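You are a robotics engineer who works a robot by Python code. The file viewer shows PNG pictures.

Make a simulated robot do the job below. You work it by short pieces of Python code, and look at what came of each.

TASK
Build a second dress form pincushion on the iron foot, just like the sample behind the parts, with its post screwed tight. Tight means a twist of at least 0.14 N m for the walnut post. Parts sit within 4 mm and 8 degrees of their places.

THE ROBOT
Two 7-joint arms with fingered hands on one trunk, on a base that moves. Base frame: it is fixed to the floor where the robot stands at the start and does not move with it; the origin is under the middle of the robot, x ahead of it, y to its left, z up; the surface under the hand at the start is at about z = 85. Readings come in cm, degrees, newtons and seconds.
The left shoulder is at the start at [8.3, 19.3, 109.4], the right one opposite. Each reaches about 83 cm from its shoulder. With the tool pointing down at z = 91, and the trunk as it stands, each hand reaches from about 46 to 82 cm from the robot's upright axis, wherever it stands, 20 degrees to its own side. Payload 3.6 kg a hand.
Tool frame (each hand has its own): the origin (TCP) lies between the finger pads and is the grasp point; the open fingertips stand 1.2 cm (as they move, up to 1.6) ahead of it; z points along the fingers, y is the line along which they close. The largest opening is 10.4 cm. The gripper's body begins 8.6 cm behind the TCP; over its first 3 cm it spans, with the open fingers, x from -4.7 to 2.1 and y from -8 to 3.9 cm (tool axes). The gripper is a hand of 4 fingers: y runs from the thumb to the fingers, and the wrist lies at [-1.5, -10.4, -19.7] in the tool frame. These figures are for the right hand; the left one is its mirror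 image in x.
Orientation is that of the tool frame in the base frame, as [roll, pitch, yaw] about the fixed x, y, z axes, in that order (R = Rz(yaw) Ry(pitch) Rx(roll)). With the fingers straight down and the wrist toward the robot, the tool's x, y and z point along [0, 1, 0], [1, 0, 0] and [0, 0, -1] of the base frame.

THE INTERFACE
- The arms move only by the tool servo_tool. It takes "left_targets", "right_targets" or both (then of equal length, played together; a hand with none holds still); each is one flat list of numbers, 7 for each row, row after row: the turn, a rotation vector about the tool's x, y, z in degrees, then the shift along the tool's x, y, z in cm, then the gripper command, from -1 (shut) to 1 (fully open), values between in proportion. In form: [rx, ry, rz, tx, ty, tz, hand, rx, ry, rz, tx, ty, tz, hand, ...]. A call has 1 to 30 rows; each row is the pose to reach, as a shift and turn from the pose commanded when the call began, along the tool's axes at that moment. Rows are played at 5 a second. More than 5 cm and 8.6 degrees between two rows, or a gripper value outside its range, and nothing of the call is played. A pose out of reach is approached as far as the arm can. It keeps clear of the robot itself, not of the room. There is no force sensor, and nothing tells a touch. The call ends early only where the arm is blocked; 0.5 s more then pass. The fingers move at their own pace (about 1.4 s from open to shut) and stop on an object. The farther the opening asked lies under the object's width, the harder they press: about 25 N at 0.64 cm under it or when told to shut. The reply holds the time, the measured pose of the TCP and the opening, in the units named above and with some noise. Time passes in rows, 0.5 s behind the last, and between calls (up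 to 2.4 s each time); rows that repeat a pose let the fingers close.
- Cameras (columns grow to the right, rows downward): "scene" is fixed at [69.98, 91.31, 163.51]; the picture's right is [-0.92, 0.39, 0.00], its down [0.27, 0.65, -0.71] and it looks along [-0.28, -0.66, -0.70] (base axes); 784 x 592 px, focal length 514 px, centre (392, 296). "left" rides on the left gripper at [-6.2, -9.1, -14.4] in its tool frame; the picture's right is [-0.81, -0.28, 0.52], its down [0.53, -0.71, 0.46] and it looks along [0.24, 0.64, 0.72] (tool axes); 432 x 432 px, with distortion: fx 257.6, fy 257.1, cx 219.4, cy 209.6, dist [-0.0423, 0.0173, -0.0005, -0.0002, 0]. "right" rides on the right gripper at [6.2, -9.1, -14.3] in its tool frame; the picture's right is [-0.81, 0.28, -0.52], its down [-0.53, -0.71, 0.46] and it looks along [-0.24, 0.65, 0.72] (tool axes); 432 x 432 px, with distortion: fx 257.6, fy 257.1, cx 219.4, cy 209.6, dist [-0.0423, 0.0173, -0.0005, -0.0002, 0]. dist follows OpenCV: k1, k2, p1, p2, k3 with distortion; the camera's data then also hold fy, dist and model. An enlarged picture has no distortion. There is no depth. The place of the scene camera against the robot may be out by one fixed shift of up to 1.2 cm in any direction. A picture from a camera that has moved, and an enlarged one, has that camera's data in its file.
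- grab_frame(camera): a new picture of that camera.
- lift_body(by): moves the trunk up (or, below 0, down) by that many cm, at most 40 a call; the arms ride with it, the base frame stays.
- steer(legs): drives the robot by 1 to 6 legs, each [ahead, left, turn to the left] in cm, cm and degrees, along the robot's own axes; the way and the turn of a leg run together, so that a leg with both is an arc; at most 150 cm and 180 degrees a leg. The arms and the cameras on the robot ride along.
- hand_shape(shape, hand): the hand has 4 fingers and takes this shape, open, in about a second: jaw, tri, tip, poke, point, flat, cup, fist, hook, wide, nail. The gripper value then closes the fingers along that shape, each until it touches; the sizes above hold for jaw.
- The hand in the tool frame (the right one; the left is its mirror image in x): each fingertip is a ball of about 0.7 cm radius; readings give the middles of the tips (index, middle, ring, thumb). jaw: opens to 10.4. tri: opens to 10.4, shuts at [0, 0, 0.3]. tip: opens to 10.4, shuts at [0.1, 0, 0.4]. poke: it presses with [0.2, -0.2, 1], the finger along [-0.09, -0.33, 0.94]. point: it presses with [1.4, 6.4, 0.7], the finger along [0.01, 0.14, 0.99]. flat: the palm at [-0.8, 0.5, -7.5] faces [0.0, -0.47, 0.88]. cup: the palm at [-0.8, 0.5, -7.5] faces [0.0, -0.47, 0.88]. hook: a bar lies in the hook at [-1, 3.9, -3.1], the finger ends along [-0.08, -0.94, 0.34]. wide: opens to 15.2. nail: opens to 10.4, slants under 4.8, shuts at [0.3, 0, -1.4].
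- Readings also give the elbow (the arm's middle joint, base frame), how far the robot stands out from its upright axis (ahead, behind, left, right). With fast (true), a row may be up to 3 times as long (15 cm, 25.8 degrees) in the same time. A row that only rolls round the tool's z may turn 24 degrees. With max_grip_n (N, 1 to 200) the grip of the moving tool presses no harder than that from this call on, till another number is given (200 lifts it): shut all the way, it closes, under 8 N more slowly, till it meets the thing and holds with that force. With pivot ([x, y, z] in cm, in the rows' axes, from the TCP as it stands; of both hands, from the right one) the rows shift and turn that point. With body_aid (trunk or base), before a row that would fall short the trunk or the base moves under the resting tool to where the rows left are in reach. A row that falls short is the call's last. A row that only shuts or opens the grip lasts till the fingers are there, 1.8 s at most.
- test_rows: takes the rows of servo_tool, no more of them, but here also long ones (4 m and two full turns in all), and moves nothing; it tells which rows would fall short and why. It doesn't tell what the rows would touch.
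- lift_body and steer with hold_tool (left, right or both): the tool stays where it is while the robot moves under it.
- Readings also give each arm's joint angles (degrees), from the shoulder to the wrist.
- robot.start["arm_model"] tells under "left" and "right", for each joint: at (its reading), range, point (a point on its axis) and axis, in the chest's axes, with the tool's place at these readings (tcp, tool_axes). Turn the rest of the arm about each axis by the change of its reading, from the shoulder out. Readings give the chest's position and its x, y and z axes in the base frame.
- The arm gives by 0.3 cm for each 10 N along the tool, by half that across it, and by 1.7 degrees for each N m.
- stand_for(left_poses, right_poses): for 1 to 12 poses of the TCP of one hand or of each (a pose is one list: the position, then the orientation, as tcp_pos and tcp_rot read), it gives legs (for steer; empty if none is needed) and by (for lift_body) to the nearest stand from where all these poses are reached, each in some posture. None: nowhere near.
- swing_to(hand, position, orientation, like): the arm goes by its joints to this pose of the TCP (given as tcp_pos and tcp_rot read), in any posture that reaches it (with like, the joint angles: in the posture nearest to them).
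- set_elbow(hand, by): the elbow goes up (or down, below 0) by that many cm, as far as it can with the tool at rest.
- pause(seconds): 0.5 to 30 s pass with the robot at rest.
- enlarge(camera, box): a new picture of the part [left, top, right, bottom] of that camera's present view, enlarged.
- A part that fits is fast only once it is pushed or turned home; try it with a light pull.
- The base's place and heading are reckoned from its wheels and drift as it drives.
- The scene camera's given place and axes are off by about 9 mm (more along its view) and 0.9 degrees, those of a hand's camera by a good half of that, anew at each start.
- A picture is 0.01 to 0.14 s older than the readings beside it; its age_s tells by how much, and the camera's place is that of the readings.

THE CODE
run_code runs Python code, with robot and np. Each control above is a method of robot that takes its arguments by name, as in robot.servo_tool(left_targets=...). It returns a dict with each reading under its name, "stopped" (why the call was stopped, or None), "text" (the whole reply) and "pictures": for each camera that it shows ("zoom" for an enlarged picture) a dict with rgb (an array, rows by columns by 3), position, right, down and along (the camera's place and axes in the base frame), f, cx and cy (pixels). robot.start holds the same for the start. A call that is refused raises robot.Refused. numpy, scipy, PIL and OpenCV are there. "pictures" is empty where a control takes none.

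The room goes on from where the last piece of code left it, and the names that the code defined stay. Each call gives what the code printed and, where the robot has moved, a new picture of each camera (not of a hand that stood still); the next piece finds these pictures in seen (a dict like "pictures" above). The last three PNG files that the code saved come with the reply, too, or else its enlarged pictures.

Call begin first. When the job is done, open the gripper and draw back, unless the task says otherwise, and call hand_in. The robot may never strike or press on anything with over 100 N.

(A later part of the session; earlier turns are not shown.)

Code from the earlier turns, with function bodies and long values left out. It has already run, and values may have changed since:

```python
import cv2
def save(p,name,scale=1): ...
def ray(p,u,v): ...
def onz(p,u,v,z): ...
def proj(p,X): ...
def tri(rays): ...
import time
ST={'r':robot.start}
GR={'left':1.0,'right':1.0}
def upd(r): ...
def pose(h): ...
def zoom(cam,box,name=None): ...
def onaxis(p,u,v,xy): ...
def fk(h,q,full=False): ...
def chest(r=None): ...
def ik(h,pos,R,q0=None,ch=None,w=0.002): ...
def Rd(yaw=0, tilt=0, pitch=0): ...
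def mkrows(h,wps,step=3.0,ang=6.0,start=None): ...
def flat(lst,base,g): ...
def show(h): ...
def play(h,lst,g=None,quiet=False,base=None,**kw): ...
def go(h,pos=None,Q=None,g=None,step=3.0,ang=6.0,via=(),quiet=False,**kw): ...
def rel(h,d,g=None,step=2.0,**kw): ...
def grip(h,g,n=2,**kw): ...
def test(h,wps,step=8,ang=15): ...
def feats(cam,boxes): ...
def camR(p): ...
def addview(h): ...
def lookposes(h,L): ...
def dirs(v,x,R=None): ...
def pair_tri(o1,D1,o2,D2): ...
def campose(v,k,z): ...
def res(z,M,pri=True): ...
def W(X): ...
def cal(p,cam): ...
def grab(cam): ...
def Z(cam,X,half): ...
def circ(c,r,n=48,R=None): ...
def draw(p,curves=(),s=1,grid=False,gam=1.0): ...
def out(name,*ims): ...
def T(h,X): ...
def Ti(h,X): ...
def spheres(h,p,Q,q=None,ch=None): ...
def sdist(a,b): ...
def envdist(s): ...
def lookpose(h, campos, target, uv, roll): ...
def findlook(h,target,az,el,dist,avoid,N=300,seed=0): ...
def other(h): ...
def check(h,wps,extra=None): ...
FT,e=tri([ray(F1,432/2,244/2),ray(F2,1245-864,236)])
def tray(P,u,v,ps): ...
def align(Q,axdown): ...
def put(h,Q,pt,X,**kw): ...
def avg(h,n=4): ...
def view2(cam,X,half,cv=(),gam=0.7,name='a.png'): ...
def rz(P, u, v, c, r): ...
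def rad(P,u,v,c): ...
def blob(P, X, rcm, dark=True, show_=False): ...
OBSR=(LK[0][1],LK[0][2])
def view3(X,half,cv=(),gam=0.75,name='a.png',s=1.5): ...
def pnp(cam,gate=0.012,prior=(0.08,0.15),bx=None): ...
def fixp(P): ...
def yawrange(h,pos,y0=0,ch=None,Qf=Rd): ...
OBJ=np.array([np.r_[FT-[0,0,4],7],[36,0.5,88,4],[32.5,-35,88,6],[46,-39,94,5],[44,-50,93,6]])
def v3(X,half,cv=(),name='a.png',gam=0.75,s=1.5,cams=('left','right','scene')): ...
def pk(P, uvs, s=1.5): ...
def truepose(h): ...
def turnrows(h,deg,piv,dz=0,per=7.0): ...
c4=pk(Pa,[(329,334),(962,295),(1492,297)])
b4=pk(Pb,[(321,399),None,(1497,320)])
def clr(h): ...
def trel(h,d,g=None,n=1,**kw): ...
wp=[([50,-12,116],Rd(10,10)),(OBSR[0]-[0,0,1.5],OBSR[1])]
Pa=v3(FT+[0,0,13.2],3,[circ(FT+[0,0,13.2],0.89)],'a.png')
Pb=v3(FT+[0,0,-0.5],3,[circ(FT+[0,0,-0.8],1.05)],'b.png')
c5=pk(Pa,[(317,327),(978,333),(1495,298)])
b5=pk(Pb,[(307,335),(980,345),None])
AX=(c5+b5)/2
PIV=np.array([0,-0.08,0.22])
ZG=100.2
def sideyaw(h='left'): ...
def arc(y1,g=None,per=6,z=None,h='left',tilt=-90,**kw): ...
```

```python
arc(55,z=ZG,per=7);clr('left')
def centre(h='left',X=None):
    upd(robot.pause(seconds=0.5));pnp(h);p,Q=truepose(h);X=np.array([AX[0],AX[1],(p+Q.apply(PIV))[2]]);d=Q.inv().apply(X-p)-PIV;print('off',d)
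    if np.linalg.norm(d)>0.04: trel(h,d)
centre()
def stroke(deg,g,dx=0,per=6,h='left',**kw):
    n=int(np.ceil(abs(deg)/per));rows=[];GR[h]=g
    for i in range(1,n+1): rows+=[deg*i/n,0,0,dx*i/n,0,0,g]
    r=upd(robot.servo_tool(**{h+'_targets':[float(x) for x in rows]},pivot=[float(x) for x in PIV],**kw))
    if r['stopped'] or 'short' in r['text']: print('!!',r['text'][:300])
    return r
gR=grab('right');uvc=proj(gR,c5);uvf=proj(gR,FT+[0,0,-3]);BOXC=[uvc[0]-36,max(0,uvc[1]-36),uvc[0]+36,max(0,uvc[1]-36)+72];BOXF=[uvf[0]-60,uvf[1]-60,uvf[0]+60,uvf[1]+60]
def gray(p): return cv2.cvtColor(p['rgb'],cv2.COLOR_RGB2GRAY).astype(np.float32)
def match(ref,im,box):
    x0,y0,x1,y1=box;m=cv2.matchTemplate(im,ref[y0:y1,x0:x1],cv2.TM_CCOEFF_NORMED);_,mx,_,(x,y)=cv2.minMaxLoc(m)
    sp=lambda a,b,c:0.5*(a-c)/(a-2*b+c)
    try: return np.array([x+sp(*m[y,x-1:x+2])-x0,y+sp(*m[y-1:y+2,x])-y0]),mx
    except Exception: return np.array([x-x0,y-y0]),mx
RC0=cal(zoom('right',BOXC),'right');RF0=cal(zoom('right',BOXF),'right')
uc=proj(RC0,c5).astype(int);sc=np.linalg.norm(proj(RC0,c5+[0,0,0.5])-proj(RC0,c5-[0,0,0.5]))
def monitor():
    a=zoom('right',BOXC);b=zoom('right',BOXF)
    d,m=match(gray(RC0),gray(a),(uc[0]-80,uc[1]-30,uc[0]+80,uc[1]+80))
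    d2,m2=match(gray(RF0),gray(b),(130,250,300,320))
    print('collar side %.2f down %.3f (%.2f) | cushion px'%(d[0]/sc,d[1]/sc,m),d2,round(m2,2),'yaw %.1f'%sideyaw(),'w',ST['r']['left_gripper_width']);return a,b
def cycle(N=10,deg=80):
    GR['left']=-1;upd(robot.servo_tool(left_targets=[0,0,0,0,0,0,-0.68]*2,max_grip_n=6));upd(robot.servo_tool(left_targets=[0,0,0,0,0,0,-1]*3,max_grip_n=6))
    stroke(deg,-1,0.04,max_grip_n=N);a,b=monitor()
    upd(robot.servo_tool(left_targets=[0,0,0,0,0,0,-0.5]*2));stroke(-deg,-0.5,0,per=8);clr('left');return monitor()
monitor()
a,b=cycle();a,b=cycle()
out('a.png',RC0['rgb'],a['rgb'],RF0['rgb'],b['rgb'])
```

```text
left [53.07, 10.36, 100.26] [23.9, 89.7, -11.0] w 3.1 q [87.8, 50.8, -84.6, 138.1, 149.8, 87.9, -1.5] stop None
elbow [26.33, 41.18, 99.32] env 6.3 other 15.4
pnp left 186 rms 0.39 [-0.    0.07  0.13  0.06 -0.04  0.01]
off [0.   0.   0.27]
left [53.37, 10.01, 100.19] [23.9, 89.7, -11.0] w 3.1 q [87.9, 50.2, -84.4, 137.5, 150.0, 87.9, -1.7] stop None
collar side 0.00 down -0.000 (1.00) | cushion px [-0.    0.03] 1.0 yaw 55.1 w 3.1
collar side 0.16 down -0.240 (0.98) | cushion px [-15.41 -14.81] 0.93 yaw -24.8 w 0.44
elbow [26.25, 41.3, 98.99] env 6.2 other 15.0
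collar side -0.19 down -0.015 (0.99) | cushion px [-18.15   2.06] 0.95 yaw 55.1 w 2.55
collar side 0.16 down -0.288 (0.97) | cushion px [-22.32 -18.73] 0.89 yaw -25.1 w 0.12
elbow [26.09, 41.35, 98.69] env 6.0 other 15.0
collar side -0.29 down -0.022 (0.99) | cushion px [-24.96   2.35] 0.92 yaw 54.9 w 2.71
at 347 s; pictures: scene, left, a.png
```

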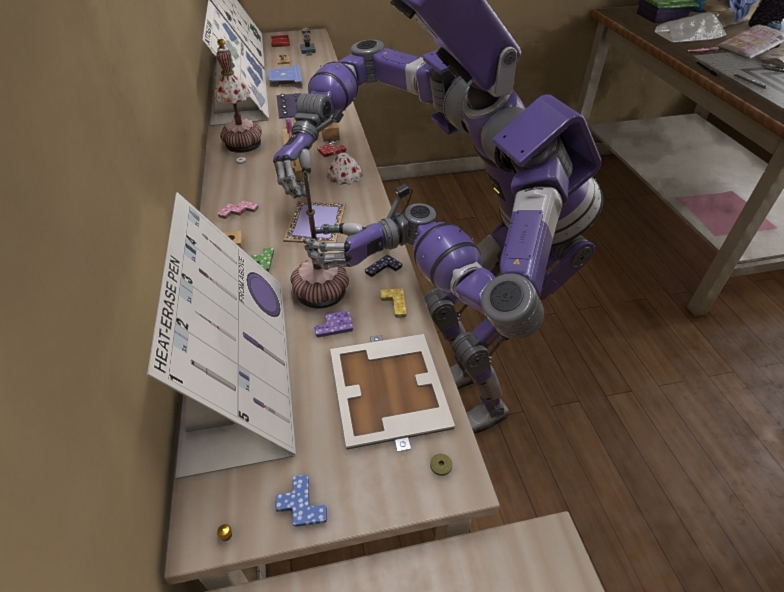

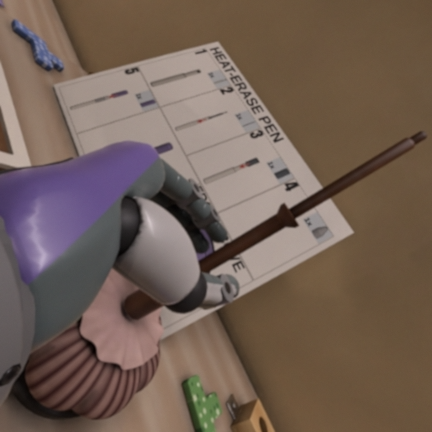

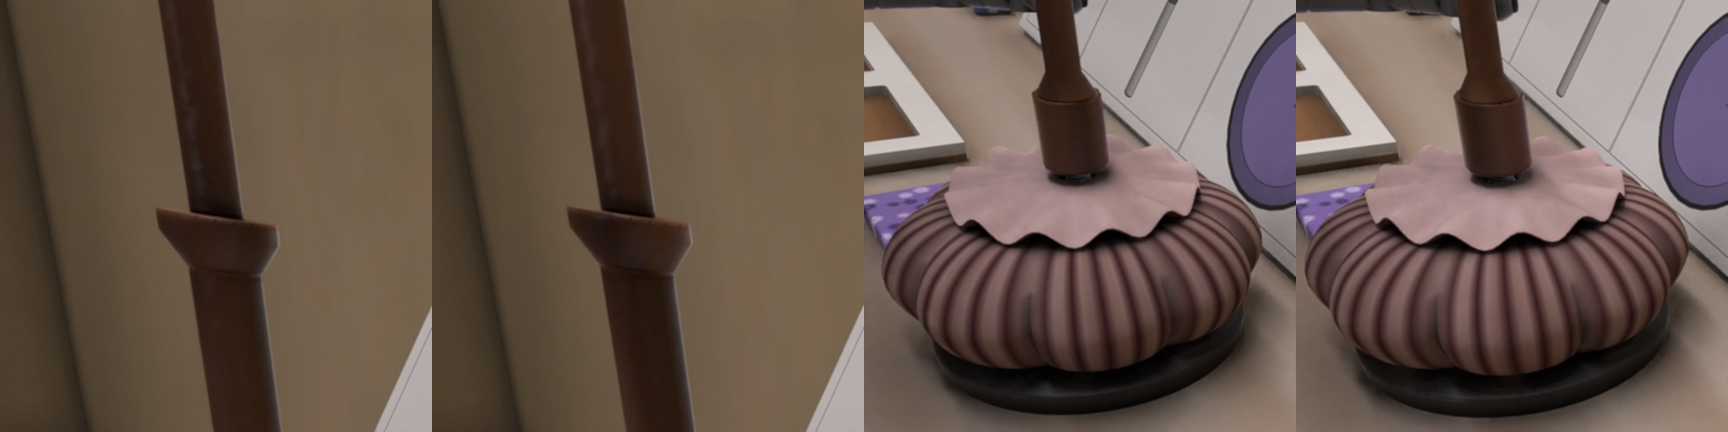

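```python
pnp('right');pnp('left')
Pa=v3(c5,3,[circ(c5,0.89)],'a.png')
Pb=v3(b5,3,[circ(b5,1.05)],'b.png')
```

```text
pnp right 316 rms 0.40 [ 0.08  0.05 -0.02  0.09  0.    0.04]
pnp left 195 rms 0.40 [-0.02 -0.05  0.13  0.04  0.13 -0.12]
at 347 s; pictures: a.png, b.png
```

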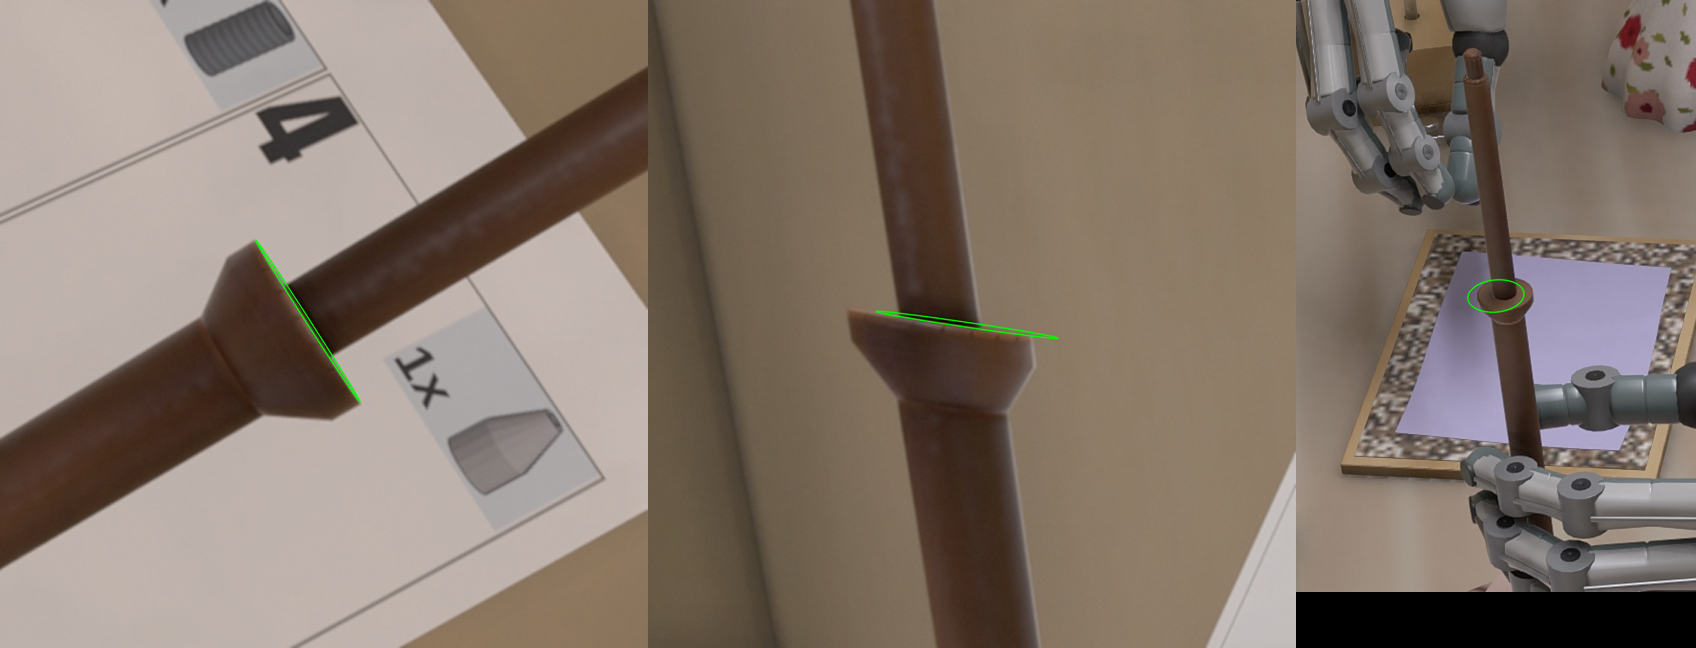

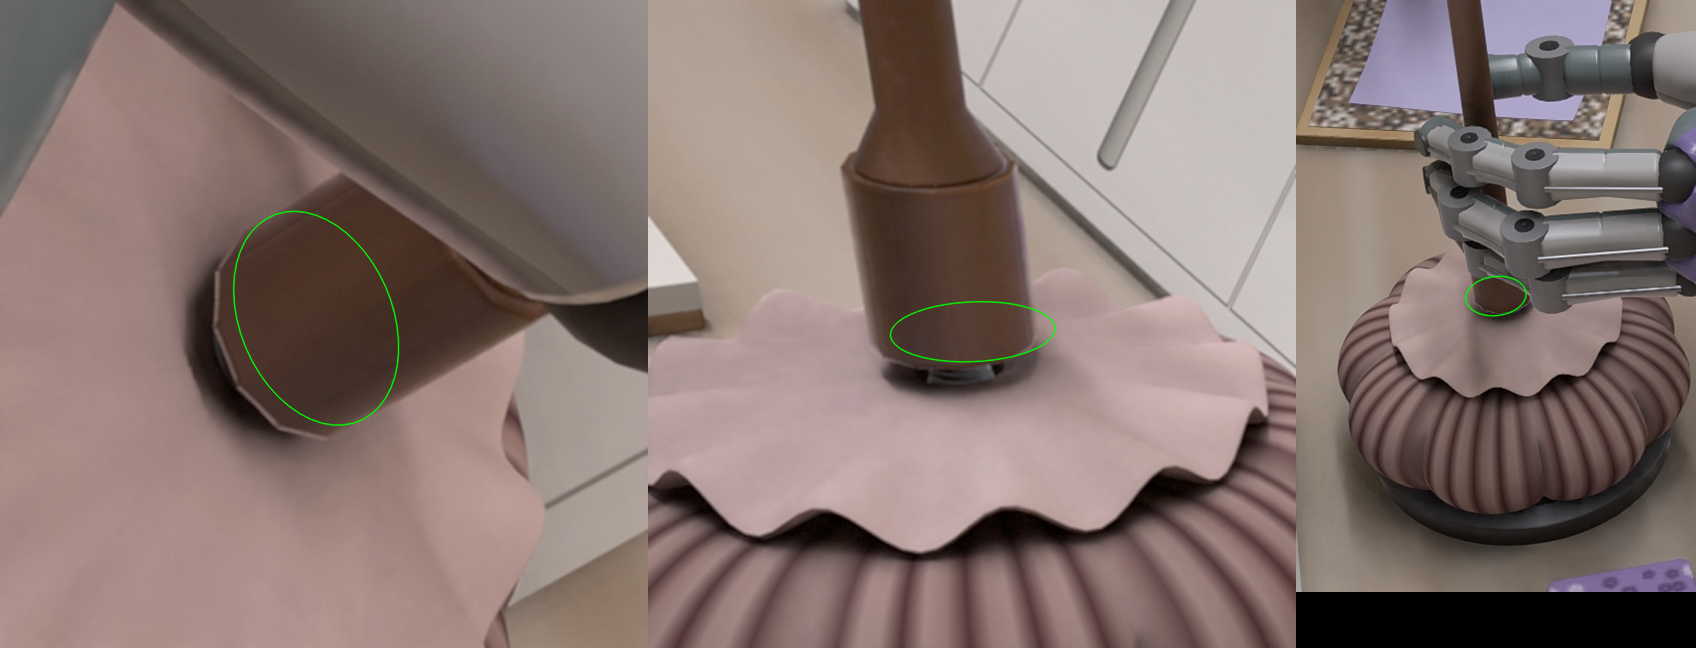

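```python
c5=pk(Pa,[(306,322),(940,324),(1505,295)]);b5=pk(Pb,[(301,330),(951,336),None])
AX=(c5+b5)/2;print(AX-FT)
PIV=np.array([0,-0.05,0.33]);centre()
grip('left',-0.68,n=2,max_grip_n=6);grip('left',-1,n=3,max_grip_n=6);grip('left',-1,n=3,max_grip_n=25)
gL=grab('left');uvb=proj(gL,b5+[0,0,0.8]);BOXL=[uvb[0]-40,uvb[1]-40,uvb[0]+40,uvb[1]+40]
uvb=proj(grab('right'),b5+[0,0,0.5]);BOXB=[uvb[0]-36,uvb[1]-36,uvb[0]+36,uvb[1]+36]
def snap():
    monitor();return np.vstack([draw(zoom('left',BOXL),gam=0.6),draw(zoom('right',BOXB),gam=0.6)])
ims=[snap()]
for k in range(3):
    stroke(8,-1,0.03,per=2);ims.append(snap());print(ST['r']['left_fingertips'])
out('a.png',*ims)
```

```text
[ 53.07  10.11 106.22] [0.01 0.01 0.01]
[53.   10.08 92.32] [0. 0.]
[-0.28 -0.03  6.15]
pnp left 181 rms 0.40 [-0.11  0.02  0.06 -0.09  0.04 -0.  ]
off [ 0.   -0.19 -0.45]
left [52.77, 10.17, 100.08] [41.9, 89.9, 6.8] w 2.71 q [85.6, 50.5, -82.9, 138.3, 149.1, 87.6, -2.7] stop None
w 1.62 [[-0.57, 1.42, 0.47], [1.08, 1.46, 0.5], [2.69, 1.58, 0.08], [-0.08, -1.43, 0.34]] None
w 0.74 [[-0.59, 1.18, 0.4], [0.99, 1.08, 0.44], [2.82, 1.09, 0.02], [0.0, -1.09, 0.24]] None
w 0.59 [[-0.6, 1.04, 0.44], [0.99, 1.08, 0.44], [2.71, 1.09, -0.01], [0.02, -0.93, 0.26]] None
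collar side -0.27 down -0.006 (0.99) | cushion px [-24.19   2.86] 0.92 yaw 55.0 w 0.59
collar side -0.26 down -0.002 (0.99) | cushion px [-24.     2.91] 0.92 yaw 47.3 w 0.59
[[-0.6, 1.04, 0.44], [0.99, 1.08, 0.44], [2.88, 1.15, -0.02], [0.02, -0.93, 0.26]]
collar side -0.26 down 0.002 (0.99) | cushion px [-23.99   2.99] 0.92 yaw 39.0 w 0.58
[[-0.6, 1.04, 0.44], [0.99, 1.08, 0.44], [2.88, 1.15, -0.02], [0.02, -0.93, 0.26]]
collar side -0.27 down 0.010 (0.99) | cushion px [-24.22   2.87] 0.92 yaw 31.2 w 0.57
[[-0.6, 1.04, 0.44], [0.99, 1.08, 0.44], [2.79, 1.04, 0.03], [0.02, -0.93, 0.26]]
at 355 s; pictures: scene, left, a.png
```

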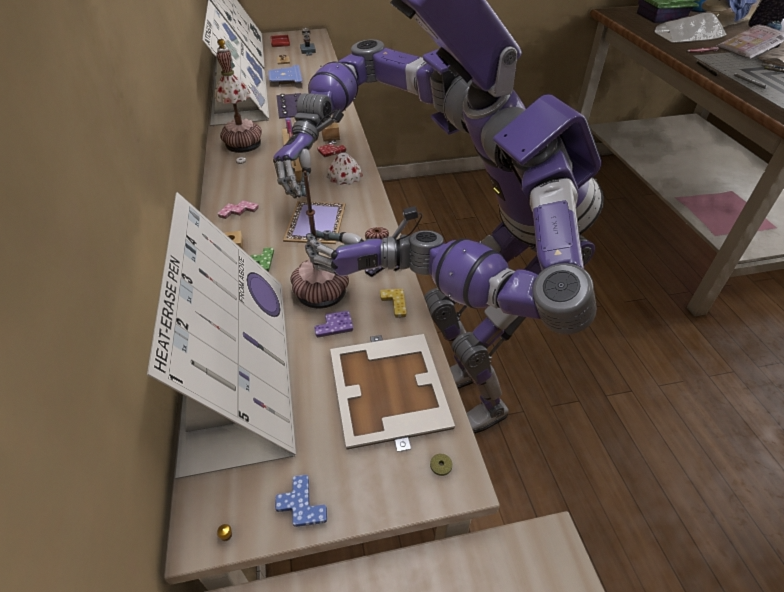

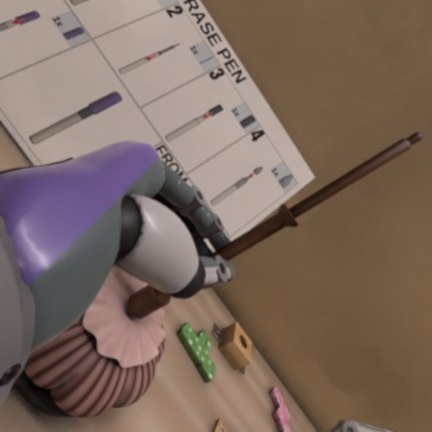

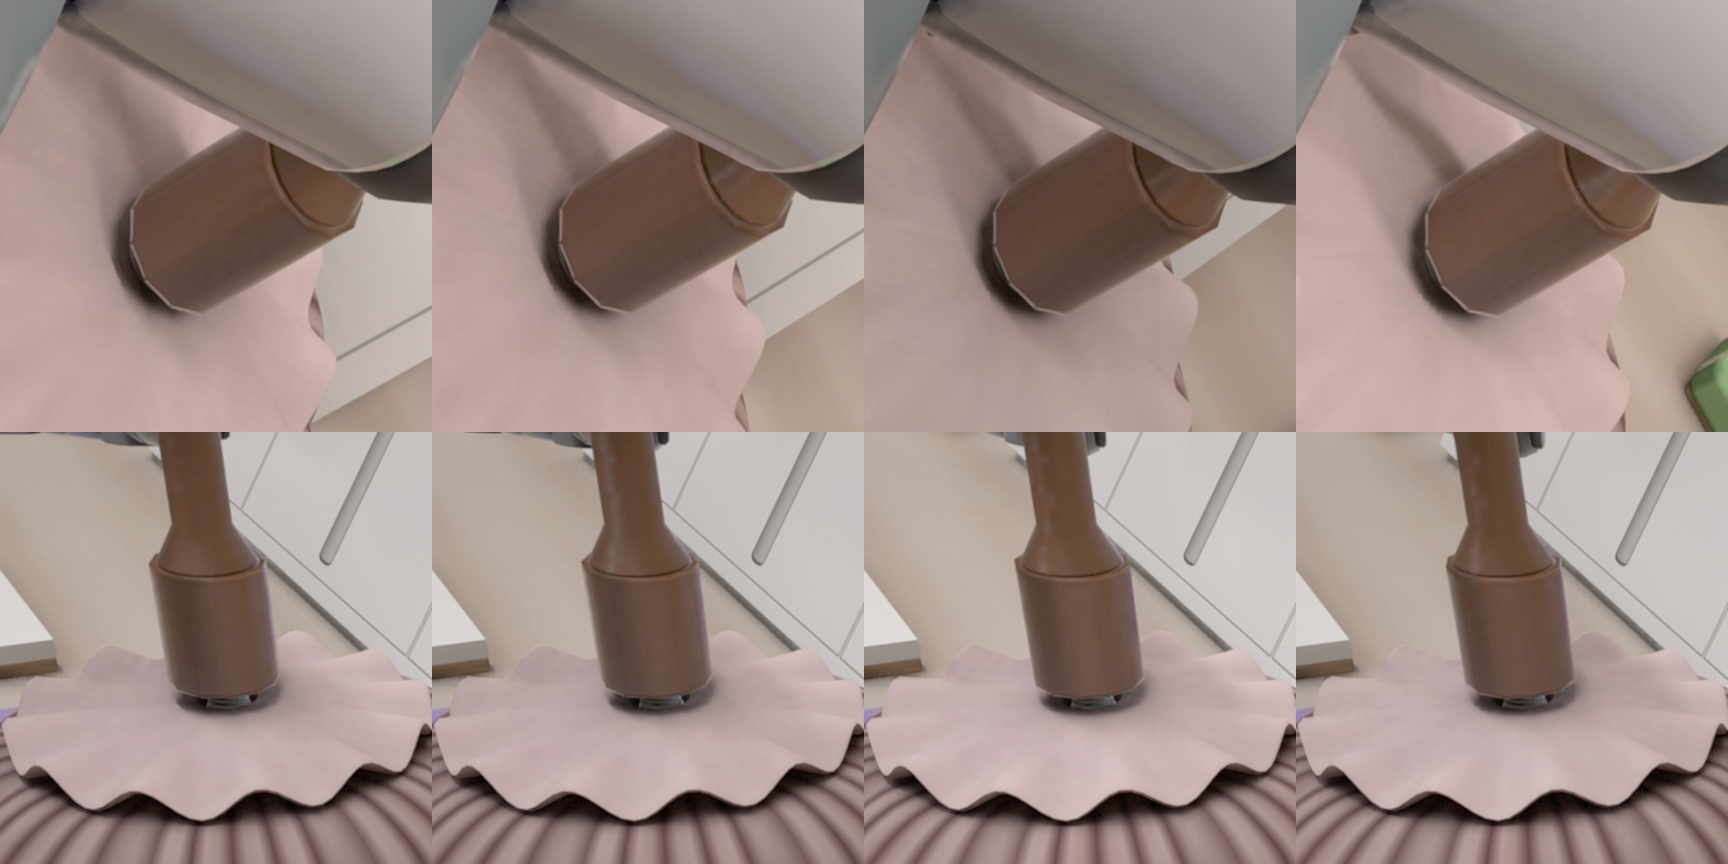

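```python
ims=[]
for k in range(3):
    stroke(17,-1,0.015,per=3);ims.append(snap());print(ST['r']['left_fingertips'])
upd(robot.servo_tool(left_targets=[0,0,0,0,0,0,-0.5]*2));ims.append(snap())
out('a.png',*ims)
```

```text
collar side -0.25 down -0.003 (0.99) | cushion px [-24.39   1.77] 0.92 yaw 14.0 w 0.56
[[-0.5, 1.02, 0.28], [1.13, 0.95, 0.28], [2.79, 1.04, 0.03], [0.0, -0.99, 0.25]]
collar side -0.24 down 0.009 (0.99) | cushion px [-24.95   2.72] 0.91 yaw -2.5 w 0.55
[[-0.5, 1.02, 0.28], [1.13, 0.95, 0.28], [2.79, 1.04, 0.03], [0.0, -0.99, 0.25]]
collar side -0.22 down 0.025 (0.99) | cushion px [-24.63   2.85] 0.91 yaw -19.7 w 0.54
[[-0.54, 0.91, 0.26], [1.13, 0.95, 0.28], [2.79, 1.04, 0.03], [0.0, -0.99, 0.25]]
collar side -0.26 down 0.015 (0.99) | cushion px [-25.04   2.78] 0.91 yaw -19.6 w 2.75
at 361 s; pictures: scene, left, a.png
```

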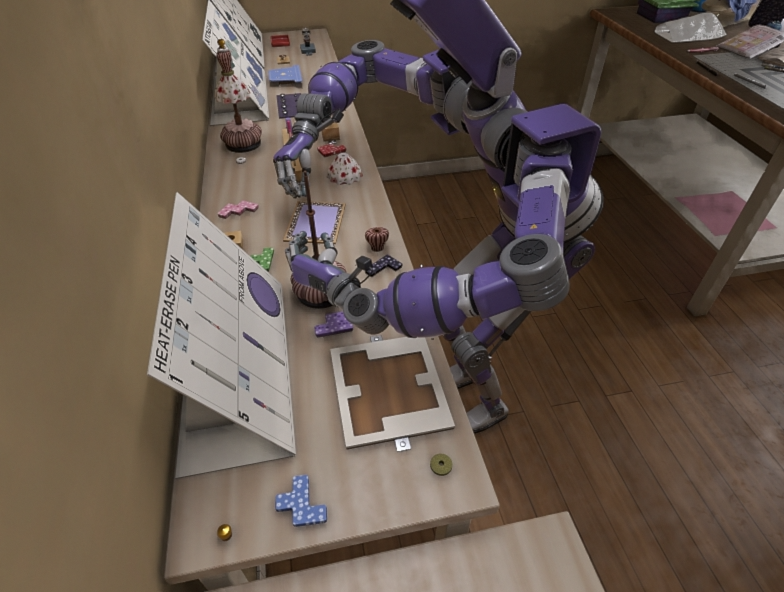

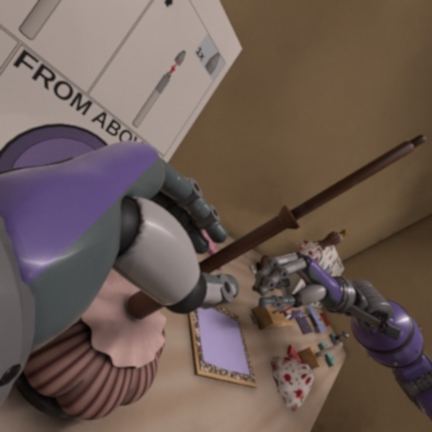

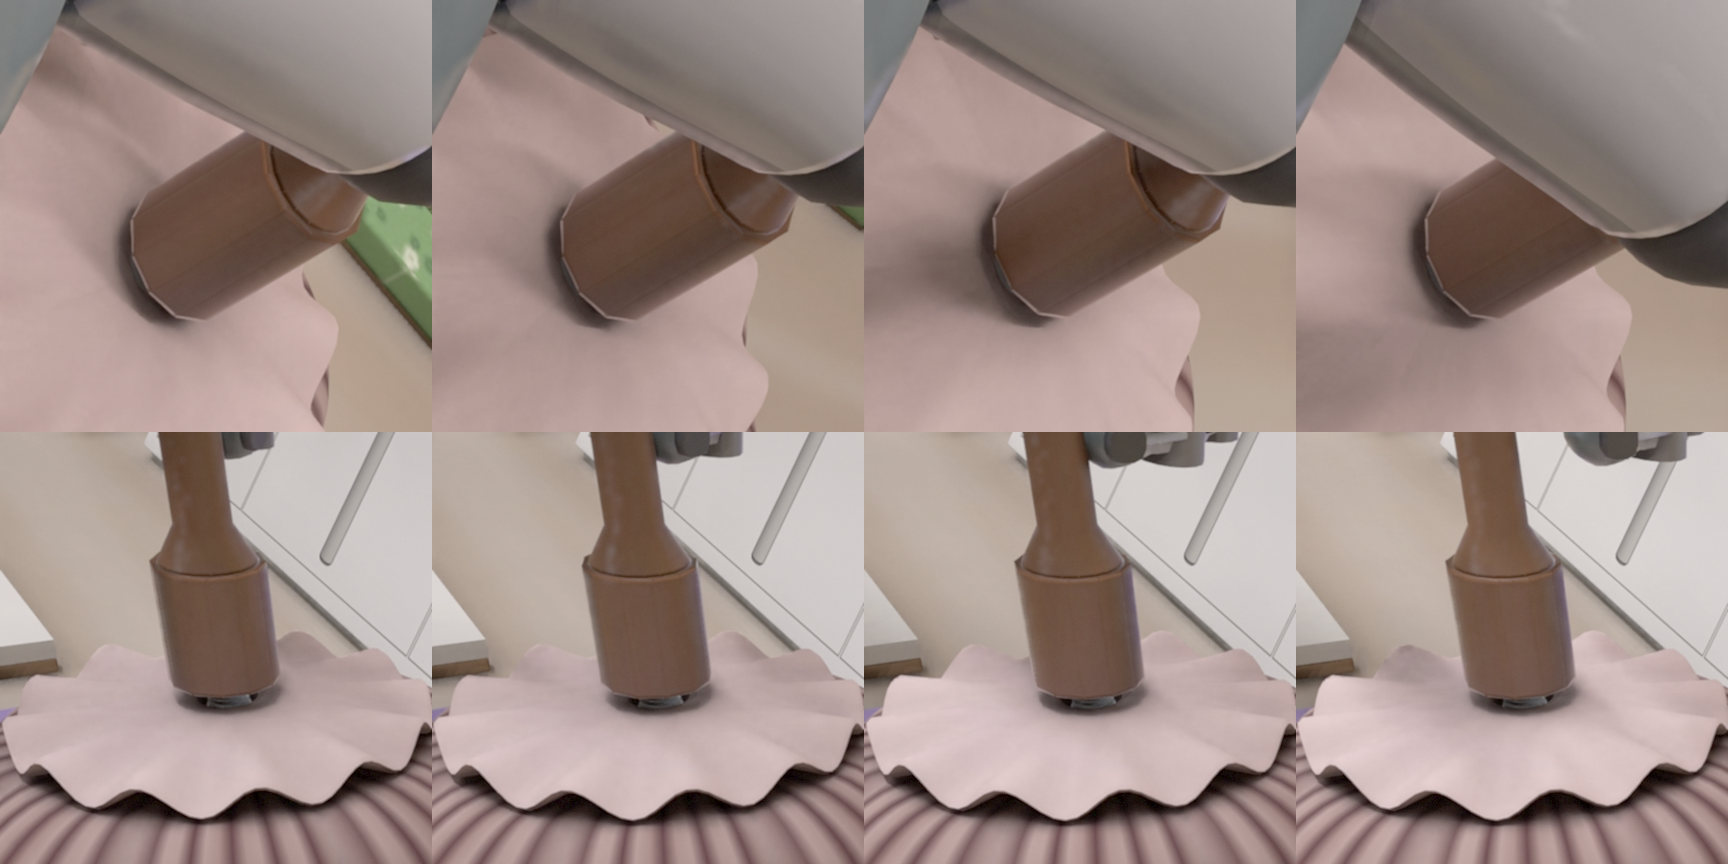

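```python
LOG=[]
def monitor(tag=''):
    a=zoom('right',BOXC);b=zoom('right',BOXF)
    d,m=match(gray(RC0),gray(a),(uc[0]-80,uc[1]-30,uc[0]+80,uc[1]+80))
    d2,m2=match(gray(RF0),gray(b),(130,250,300,320))
    LOG.append((d[0]/sc,d[1]/sc,d2[0],d2[1],m2))
    print(tag,'side %.2f down %.3f | cushion'%(d[0]/sc,d[1]/sc),d2,round(m2,2),'yaw %.1f'%sideyaw(),'w',ST['r']['left_gripper_width']);return a,b
RF0=cal(zoom('right',BOXF),'right')
def close_(N=25):
    GR['left']=-1;upd(robot.servo_tool(left_targets=[0,0,0,0,0,0,-0.68]*1,max_grip_n=6));upd(robot.servo_tool(left_targets=[0,0,0,0,0,0,-1]*3,max_grip_n=6));upd(robot.servo_tool(left_targets=[0,0,0,0,0,0,-1]*3,max_grip_n=N))
def open_(): GR['left']=-0.5;upd(robot.servo_tool(left_targets=[0,0,0,0,0,0,-0.5]*2))
def cycle(deg=75):
    stroke(-deg,-0.5,-0.03,per=8);close_()
    stroke(deg,-1,0.06,per=4);monitor('held');open_();monitor('free')
for k in range(4):
    cycle()
    if abs(LOG[-1][2])>6 or abs(LOG[-2][3])>6: break
clr('left');out('a.png',snap())
```

```text
held side -0.23 down -0.001 | cushion [-0.36 -0.  ] 0.99 yaw -19.7 w 0.55
free side -0.27 down 0.038 | cushion [0.35 0.21] 0.99 yaw -19.7 w 2.48
held side -0.28 down 0.064 | cushion [-13.58   4.51] 0.93 yaw -19.8 w 0.32
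free side -0.29 down 0.075 | cushion [-13.24   5.16] 0.94 yaw -19.5 w 2.45
elbow [25.7, 44.98, 107.75] env 5.7 other 17.4
 side -0.29 down 0.075 | cushion [-13.24   5.16] 0.94 yaw -19.5 w 2.45
at 385 s; pictures: scene, a.png
```

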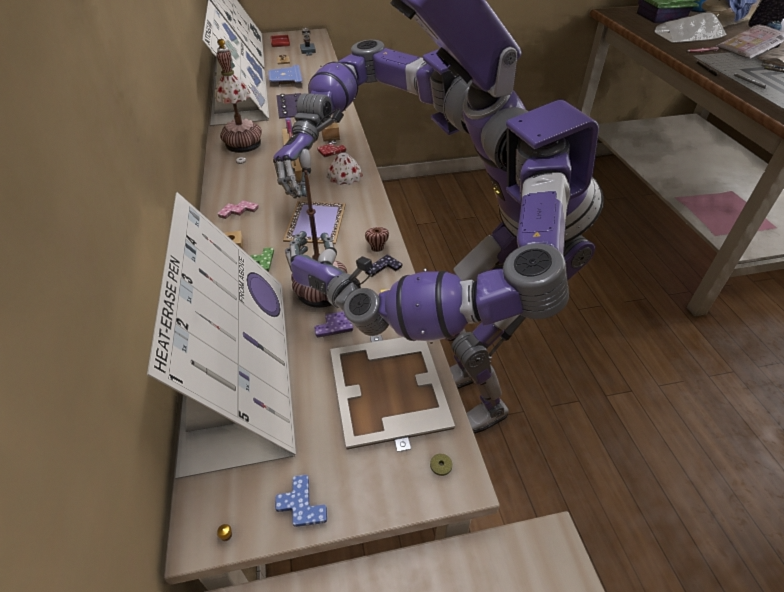

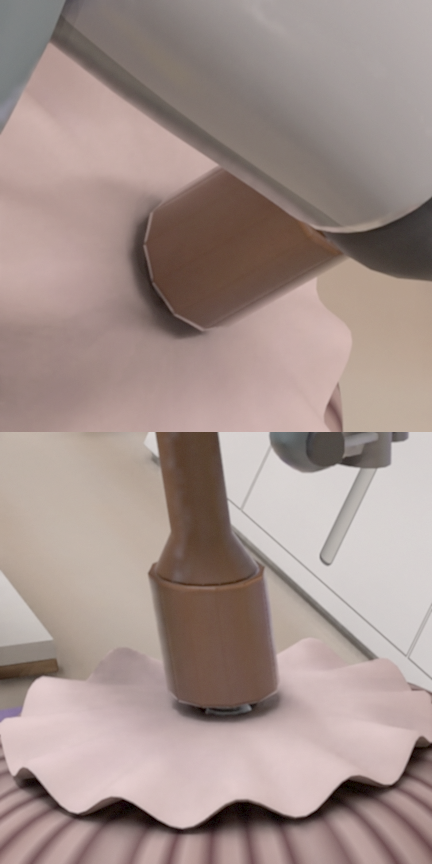

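```python
from scipy.ndimage import map_coordinates,gaussian_filter1d
def rodplane(P,xy,z0,z1,r,rng=0.8):
    v=np.array(xy[:2])-P['position'][:2];v/=np.linalg.norm(v);n=np.array([-v[1],v[0],0])
    s=np.arange(-rng-r-0.1,rng+r+0.1,0.01);zs=np.linspace(z0,z1,25)
    X=np.array([[xy[0],xy[1],zz] for zz in zs])[:,None,:]+s[None,:,None]*n
    uv=proj(P,X.reshape(-1,3))-0.5;im=P['rgb'].astype(float)
    pr=np.stack([map_coordinates(im[:,:,c],[uv[:,1],uv[:,0]],order=1,mode='nearest').reshape(len(zs),len(s)) for c in range(3)],-1)
    pr=np.median(pr,0);g=np.linalg.norm(gaussian_filter1d(pr,2,axis=0,order=1),axis=1)
    best=(0,0)
    for k in range(int(r*100)-2,int(r*100)+3):
        sc_=np.sqrt(g[:-2*k]*g[2*k:]);i=sc_.argmax()
        if sc_[i]>best[0]: best=(sc_[i],s[i+k])
    return n[:2],n[:2]@xy[:2]+best[1],best[0]
def locate(cams=('left','right','scene'),z0=107.3,z1=110.5,r=0.39):
    global AX
    A=[];b=[]
    for c in cams:
        P=fixp(Z(c,[AX[0],AX[1],(z0+z1)/2],3));n,d,q=rodplane(P,AX,z0,z1,r);A.append(n);b.append(d)
    xy=np.linalg.lstsq(np.array(A),np.array(b),rcond=None)[0];e=np.array(A)@xy-b
    AX=np.r_[xy,AX[2]];print('axis',xy,'res',e);return e
stroke(-75,-0.5,-0.03,per=8);upd(robot.pause(seconds=0.5));pnp('left');pnp('right');locate()
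Pa=v3([AX[0],AX[1],106.2],3,[circ([AX[0],AX[1],106.2],0.89),np.array([[AX[0],AX[1],104],[AX[0],AX[1],110]])],'a.png')
```

```text
pnp left 175 rms 0.41 [-0.09 -0.01  0.1   0.06  0.03  0.02]
pnp right 323 rms 0.41 [0.08 0.07 0.01 0.11 0.03 0.06]
axis [52.9   9.87] res [ 0. -0. -0.]
at 388 s; pictures: scene, left, a.png
```

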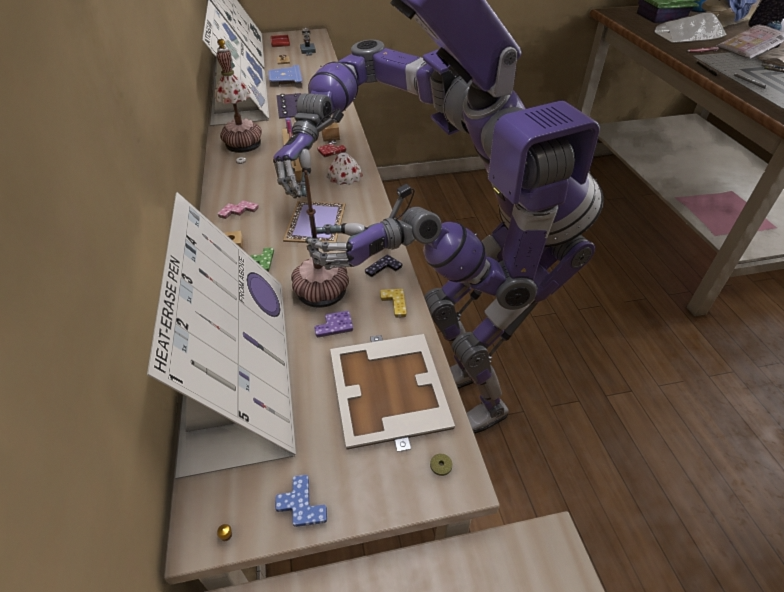

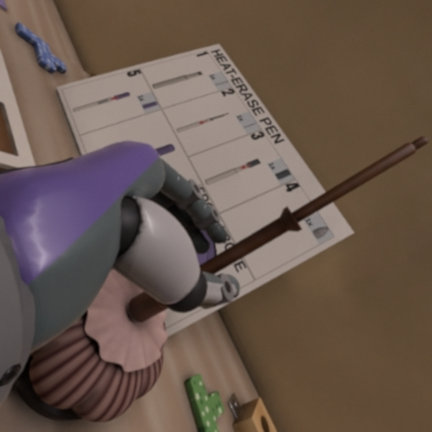

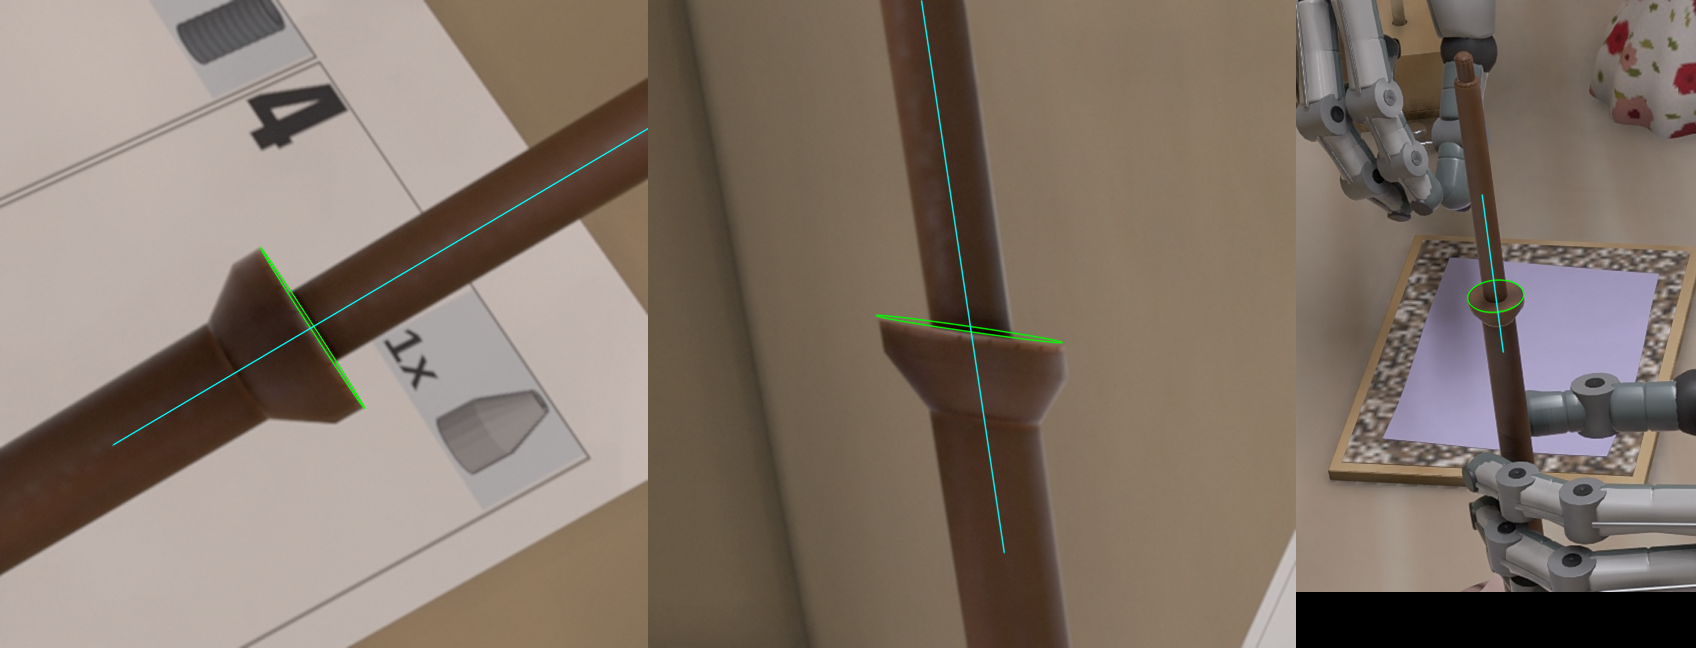

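```python
def zcollar(cam='right',z0=106.0):
    P=fixp(Z(cam,[AX[0],AX[1],z0],2));v=AX[:2]-P['position'][:2];v/=np.linalg.norm(v);n=np.array([-v[1],v[0],0])
    zs=np.arange(z0-0.5,z0+0.7,0.005);ss=np.array([-.75,-.7,-.65,-.6,-.55,.55,.6,.65,.7,.75])
    X=np.array([[AX[0],AX[1],zz] for zz in zs])[None]+ss[:,None,None]*n
    uv=proj(P,X.reshape(-1,3))-0.5;g=map_coordinates(P['rgb'][:,:,1].astype(float),[uv[:,1],uv[:,0]],order=1).reshape(len(ss),-1).mean(0)
    return zs[gaussian_filter1d(g,3,order=1).argmax()]
PIV=np.array([0,-0.05,0.31])
def recentre():
    upd(robot.pause(seconds=0.5));pnp('left');locate()
    p,Q=truepose('left');X=np.array([AX[0],AX[1],ZG]);d=Q.inv().apply(X-p)-PIV;print('off',d,'collar z %.3f'%zcollar())
    if np.linalg.norm(d)>0.03: upd(robot.servo_tool(left_targets=[0,0,0]+[float(x) for x in d]+[GR['left']]))
def close_(N=18):
    GR['left']=-1;upd(robot.servo_tool(left_targets=[0,0,0,0,0,0,-0.7]*1,max_grip_n=N));upd(robot.servo_tool(left_targets=[0,0,0,0,0,0,-1]*2,max_grip_n=N))
def cycle(deg=75,N=18,per=6):
    recentre();close_(N);w0=ST['r']['left_gripper_width']
    stroke(deg,-1,0.06,per=per);monitor('held %.2f'%w0);open_()
    stroke(-deg,-0.5,-0.06,per=8);monitor('free')
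RF0=cal(zoom('right',BOXF),'right')
t0=time.time()
for k in range(4):
    cycle()
    if abs(LOG[-1][2])>15 or abs(LOG[-2][3])>8: break
clr('left');out('a.png',snap());print(time.time()-t0)
```

```text
pnp left 177 rms 0.39 [-0.08  0.02  0.07  0.05 -0.01  0.02]
axis [52.9   9.87] res [ 0. -0.  0.]
off [-0.11 -0.28  0.05] collar z 106.095
held 1.22 side -0.27 down 0.075 | cushion [-2.02 -0.72] 0.99 yaw -19.7 w 0.82
free side -0.28 down 0.089 | cushion [-1.8  -1.12] 1.0 yaw 55.0 w 2.61
pnp left 185 rms 0.37 [-0.14  0.04  0.01  0.06  0.07  0.04]
axis [52.89  9.92] res [ 0.01 -0.04 -0.03]
off [ 0.03  0.05 -0.11] collar z 106.015
held 1.05 side -0.30 down 0.088 | cushion [-2.23 -0.51] 0.99 yaw -19.9 w 1.05
free side -0.30 down 0.100 | cushion [-1.74 -1.31] 0.99 yaw 55.2 w 2.79
pnp left 188 rms 0.40 [0.03 0.08 0.1  0.01 0.   0.06]
axis [52.88  9.91] res [ 0.01 -0.04 -0.04]
off [ 0.05 -0.06  0.06] collar z 105.990
held 0.66 side -0.45 down 0.057 | cushion [-4.85 -0.78] 0.99 yaw -19.8 w 0.56
free side -0.29 down 0.145 | cushion [-2.27 -0.09] 1.0 yaw 55.3 w 2.48
pnp left 174 rms 0.39 [-0.04 -0.05  0.    0.08  0.02  0.05]
axis [52.87  9.89] res [ 0.01 -0.05 -0.05]
off [-0.06  0.04  0.01] collar z 105.980
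held 0.47 side -0.30 down 0.157 | cushion [-2.31  0.18] 0.99 yaw -19.8 w 0.3
free side -0.26 down 0.168 | cushion [-1.52  0.51] 0.99 yaw 55.1 w 2.46
elbow [9.16, 19.69, 80.18] env 3.9 other 15.3
 side -0.26 down 0.168 | cushion [-1.52  0.52] 0.99 yaw 55.1 w 2.46
120.543466091156
at 430 s; pictures: scene, a.png
```

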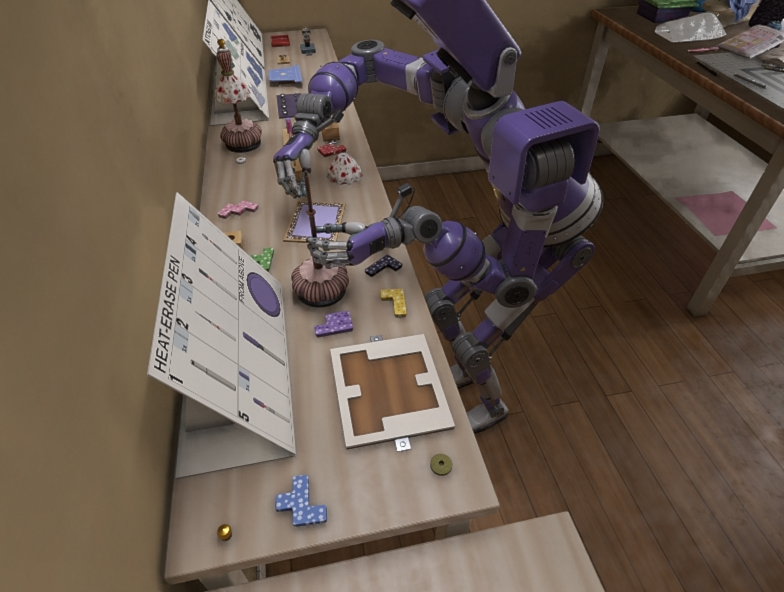

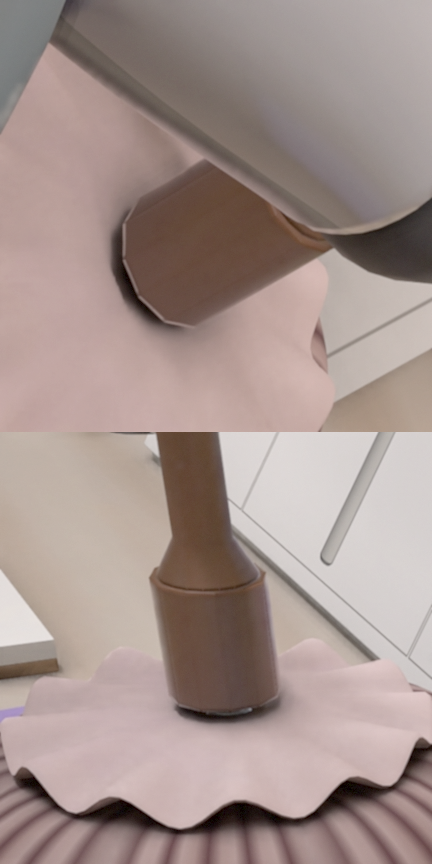

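```python
HOLD={}
def holdcam(cam):
    HOLD.pop(cam,None);pnp(cam);g=fixp(grab(cam));HOLD[cam]={k:g[k] for k in('position','right','down','along')}
_fixp=fixp
def fixp(P):
    if P['cam'] in HOLD and np.linalg.norm(HOLD[P['cam']]['position']-P['position'])<0.45:
        q=dict(P);q.update(HOLD[P['cam']]);return q
    return _fixp(P)
holdcam('right')
for k in range(6):
    cycle();clr('left')
    if abs(LOG[-1][2])>15 or abs(LOG[-2][3])>8: break
out('a.png',snap())
```

```text
pnp right 318 rms 0.41 [ 0.03 -0.11  0.07  0.02 -0.04 -0.02]
pnp left 170 rms 0.39 [-0.03  0.06 -0.01  0.07  0.09 -0.01]
axis [52.89  9.86] res [ 0. -0. -0.]
off [ 0.01 -0.06  0.06] collar z 106.040
held 0.66 side -0.27 down 0.176 | cushion [-2.31  0.46] 0.99 yaw -20.1 w 0.5
free side -0.28 down 0.194 | cushion [-2.11  0.31] 1.0 yaw 55.5 w 2.42
elbow [9.44, 19.67, 80.24] env 3.9 other 15.2
pnp left 167 rms 0.39 [ 0.05  0.09  0.15 -0.    0.01  0.06]
axis [52.88  9.85] res [ 0.   -0.01 -0.01]
off [ 0.01  0.05 -0.03] collar z 106.020
held 1.20 side -0.19 down 0.198 | cushion [-2.55 -1.14] 0.99 yaw -19.8 w 1.17
free side -0.26 down 0.210 | cushion [-2.63 -0.03] 0.99 yaw 55.4 w 2.49
elbow [9.14, 19.17, 79.91] env 3.9 other 15.2
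pnp left 182 rms 0.39 [0.08 0.02 0.06 0.08 0.02 0.03]
axis [52.91  9.89] res [ 0. -0. -0.]
off [-0.03  0.04  0.04] collar z 105.990
held 0.84 side -0.34 down 0.146 | cushion [-22.9   -5.28] 0.88 yaw -19.7 w 0.8
free side -0.51 down 0.197 | cushion [-24.05  -3.06] 0.9 yaw 55.4 w 2.69
elbow [9.64, 20.17, 80.27] env 3.9 other 15.2
 side -0.51 down 0.197 | cushion [-24.05  -3.06] 0.9 yaw 55.4 w 2.69
at 461 s; pictures: scene, a.png
```

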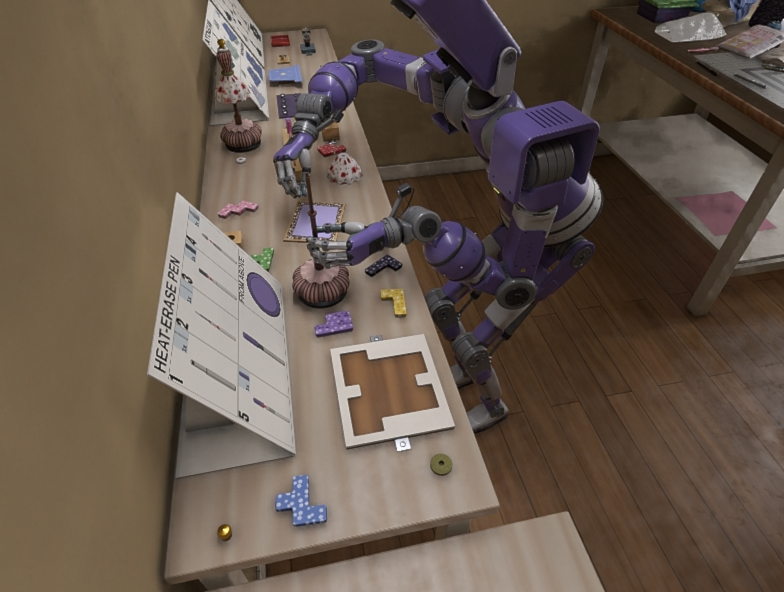

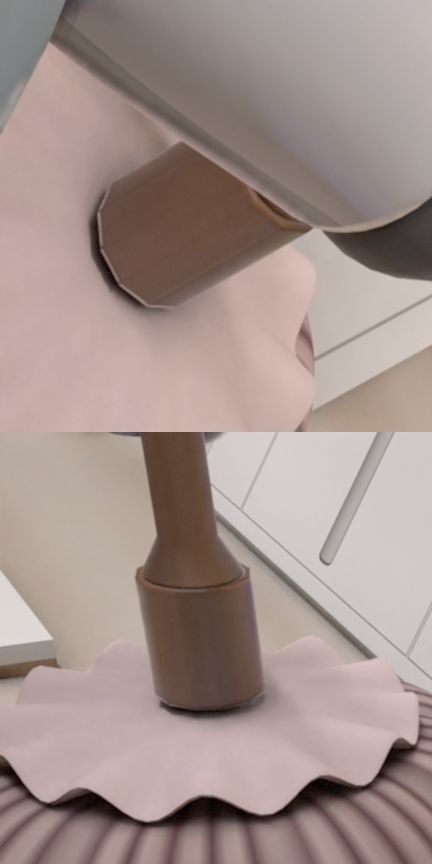

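```python
def pstroke(deg,press=0.2,per=6,**kw):
    n=int(np.ceil(abs(deg)/per));rows=[0,0,0,press,0,0,-1]
    for i in range(1,n+1): rows+=[deg*i/n,0,0,press+0.03*i/n*deg/75,0,0,-1]
    r=upd(robot.servo_tool(left_targets=[float(x) for x in rows],pivot=[float(x) for x in PIV],**kw))
    if r['stopped'] or 'short' in r['text']: print('!!',r['text'][:300])
def cycle(deg=75,N=20,per=5,press=0.22):
    recentre();close_(N);w0=ST['r']['left_gripper_width']
    pstroke(deg,press,per);monitor('held %.2f'%w0);open_()
    stroke(-deg,-0.5,-press-0.03,per=8);monitor('free')
RF0=cal(zoom('right',BOXF),'right')
for k in range(5):
    cycle()
    if abs(LOG[-1][2])>10 or abs(LOG[-2][3])>8: break
out('a.png',snap())
```

```text
pnp left 180 rms 0.39 [-0.17 -0.01  0.02  0.09  0.05  0.01]
axis [52.8  10.23] res [ 0.   -0.01 -0.01]
off [ 0.05  0.15 -0.32] collar z 105.975
held 0.82 side -0.54 down 0.189 | cushion [-0.45  0.1 ] 0.99 yaw -20.0 w 0.77
free side -0.53 down 0.188 | cushion [-0.13 -0.79] 1.0 yaw 55.4 w 2.45
pnp left 184 rms 0.40 [ 0.02 -0.08  0.07  0.06 -0.06 -0.14]
axis [52.78 10.22] res [ 0.   -0.01 -0.01]
off [ 0.01 -0.04 -0.01] collar z 105.945
held 0.52 side -0.49 down 0.247 | cushion [0.84 0.5 ] 0.99 yaw -19.9 w 0.45
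free side -0.52 down 0.253 | cushion [-0.06  0.39] 1.0 yaw 55.5 w 2.37
pnp left 189 rms 0.40 [-0.06  0.    0.01 -0.05  0.11  0.03]
axis [52.78 10.21] res [ 0.   -0.01 -0.01]
off [-0.03 -0.01  0.01] collar z 105.920
held 0.69 side -0.51 down 0.254 | cushion [0.01 0.15] 1.0 yaw -19.7 w 0.63
free side -0.51 down 0.266 | cushion [-0.02  0.41] 1.0 yaw 55.3 w 2.55
pnp left 189 rms 0.40 [-0.02  0.12  0.09  0.1   0.06  0.05]
axis [52.77 10.2 ] res [ 0.   -0.01 -0.01]
off [ 0.04  0.05 -0.03] collar z 105.900
held 1.18 side -0.48 down 0.286 | cushion [ 0.07 -0.18] 0.99 yaw -19.6 w 1.1
free side -0.49 down 0.281 | cushion [0.4  0.24] 0.99 yaw 55.3 w 2.47
pnp left 174 rms 0.39 [-0.09  0.09  0.05  0.02  0.03 -0.02]
axis [52.78 10.21] res [ 0. -0. -0.]
off [-0.07 -0.07  0.05] collar z 105.860
held 0.66 side -0.46 down 0.325 | cushion [1.04 1.04] 1.0 yaw -19.8 w 0.68
free side -0.50 down 0.331 | cushion [-0.11  0.86] 1.0 yaw 55.3 w 2.68
 side -0.50 down 0.336 | cushion [-0.12  0.86] 1.0 yaw 55.3 w 2.68
at 516 s; pictures: scene, a.png
```

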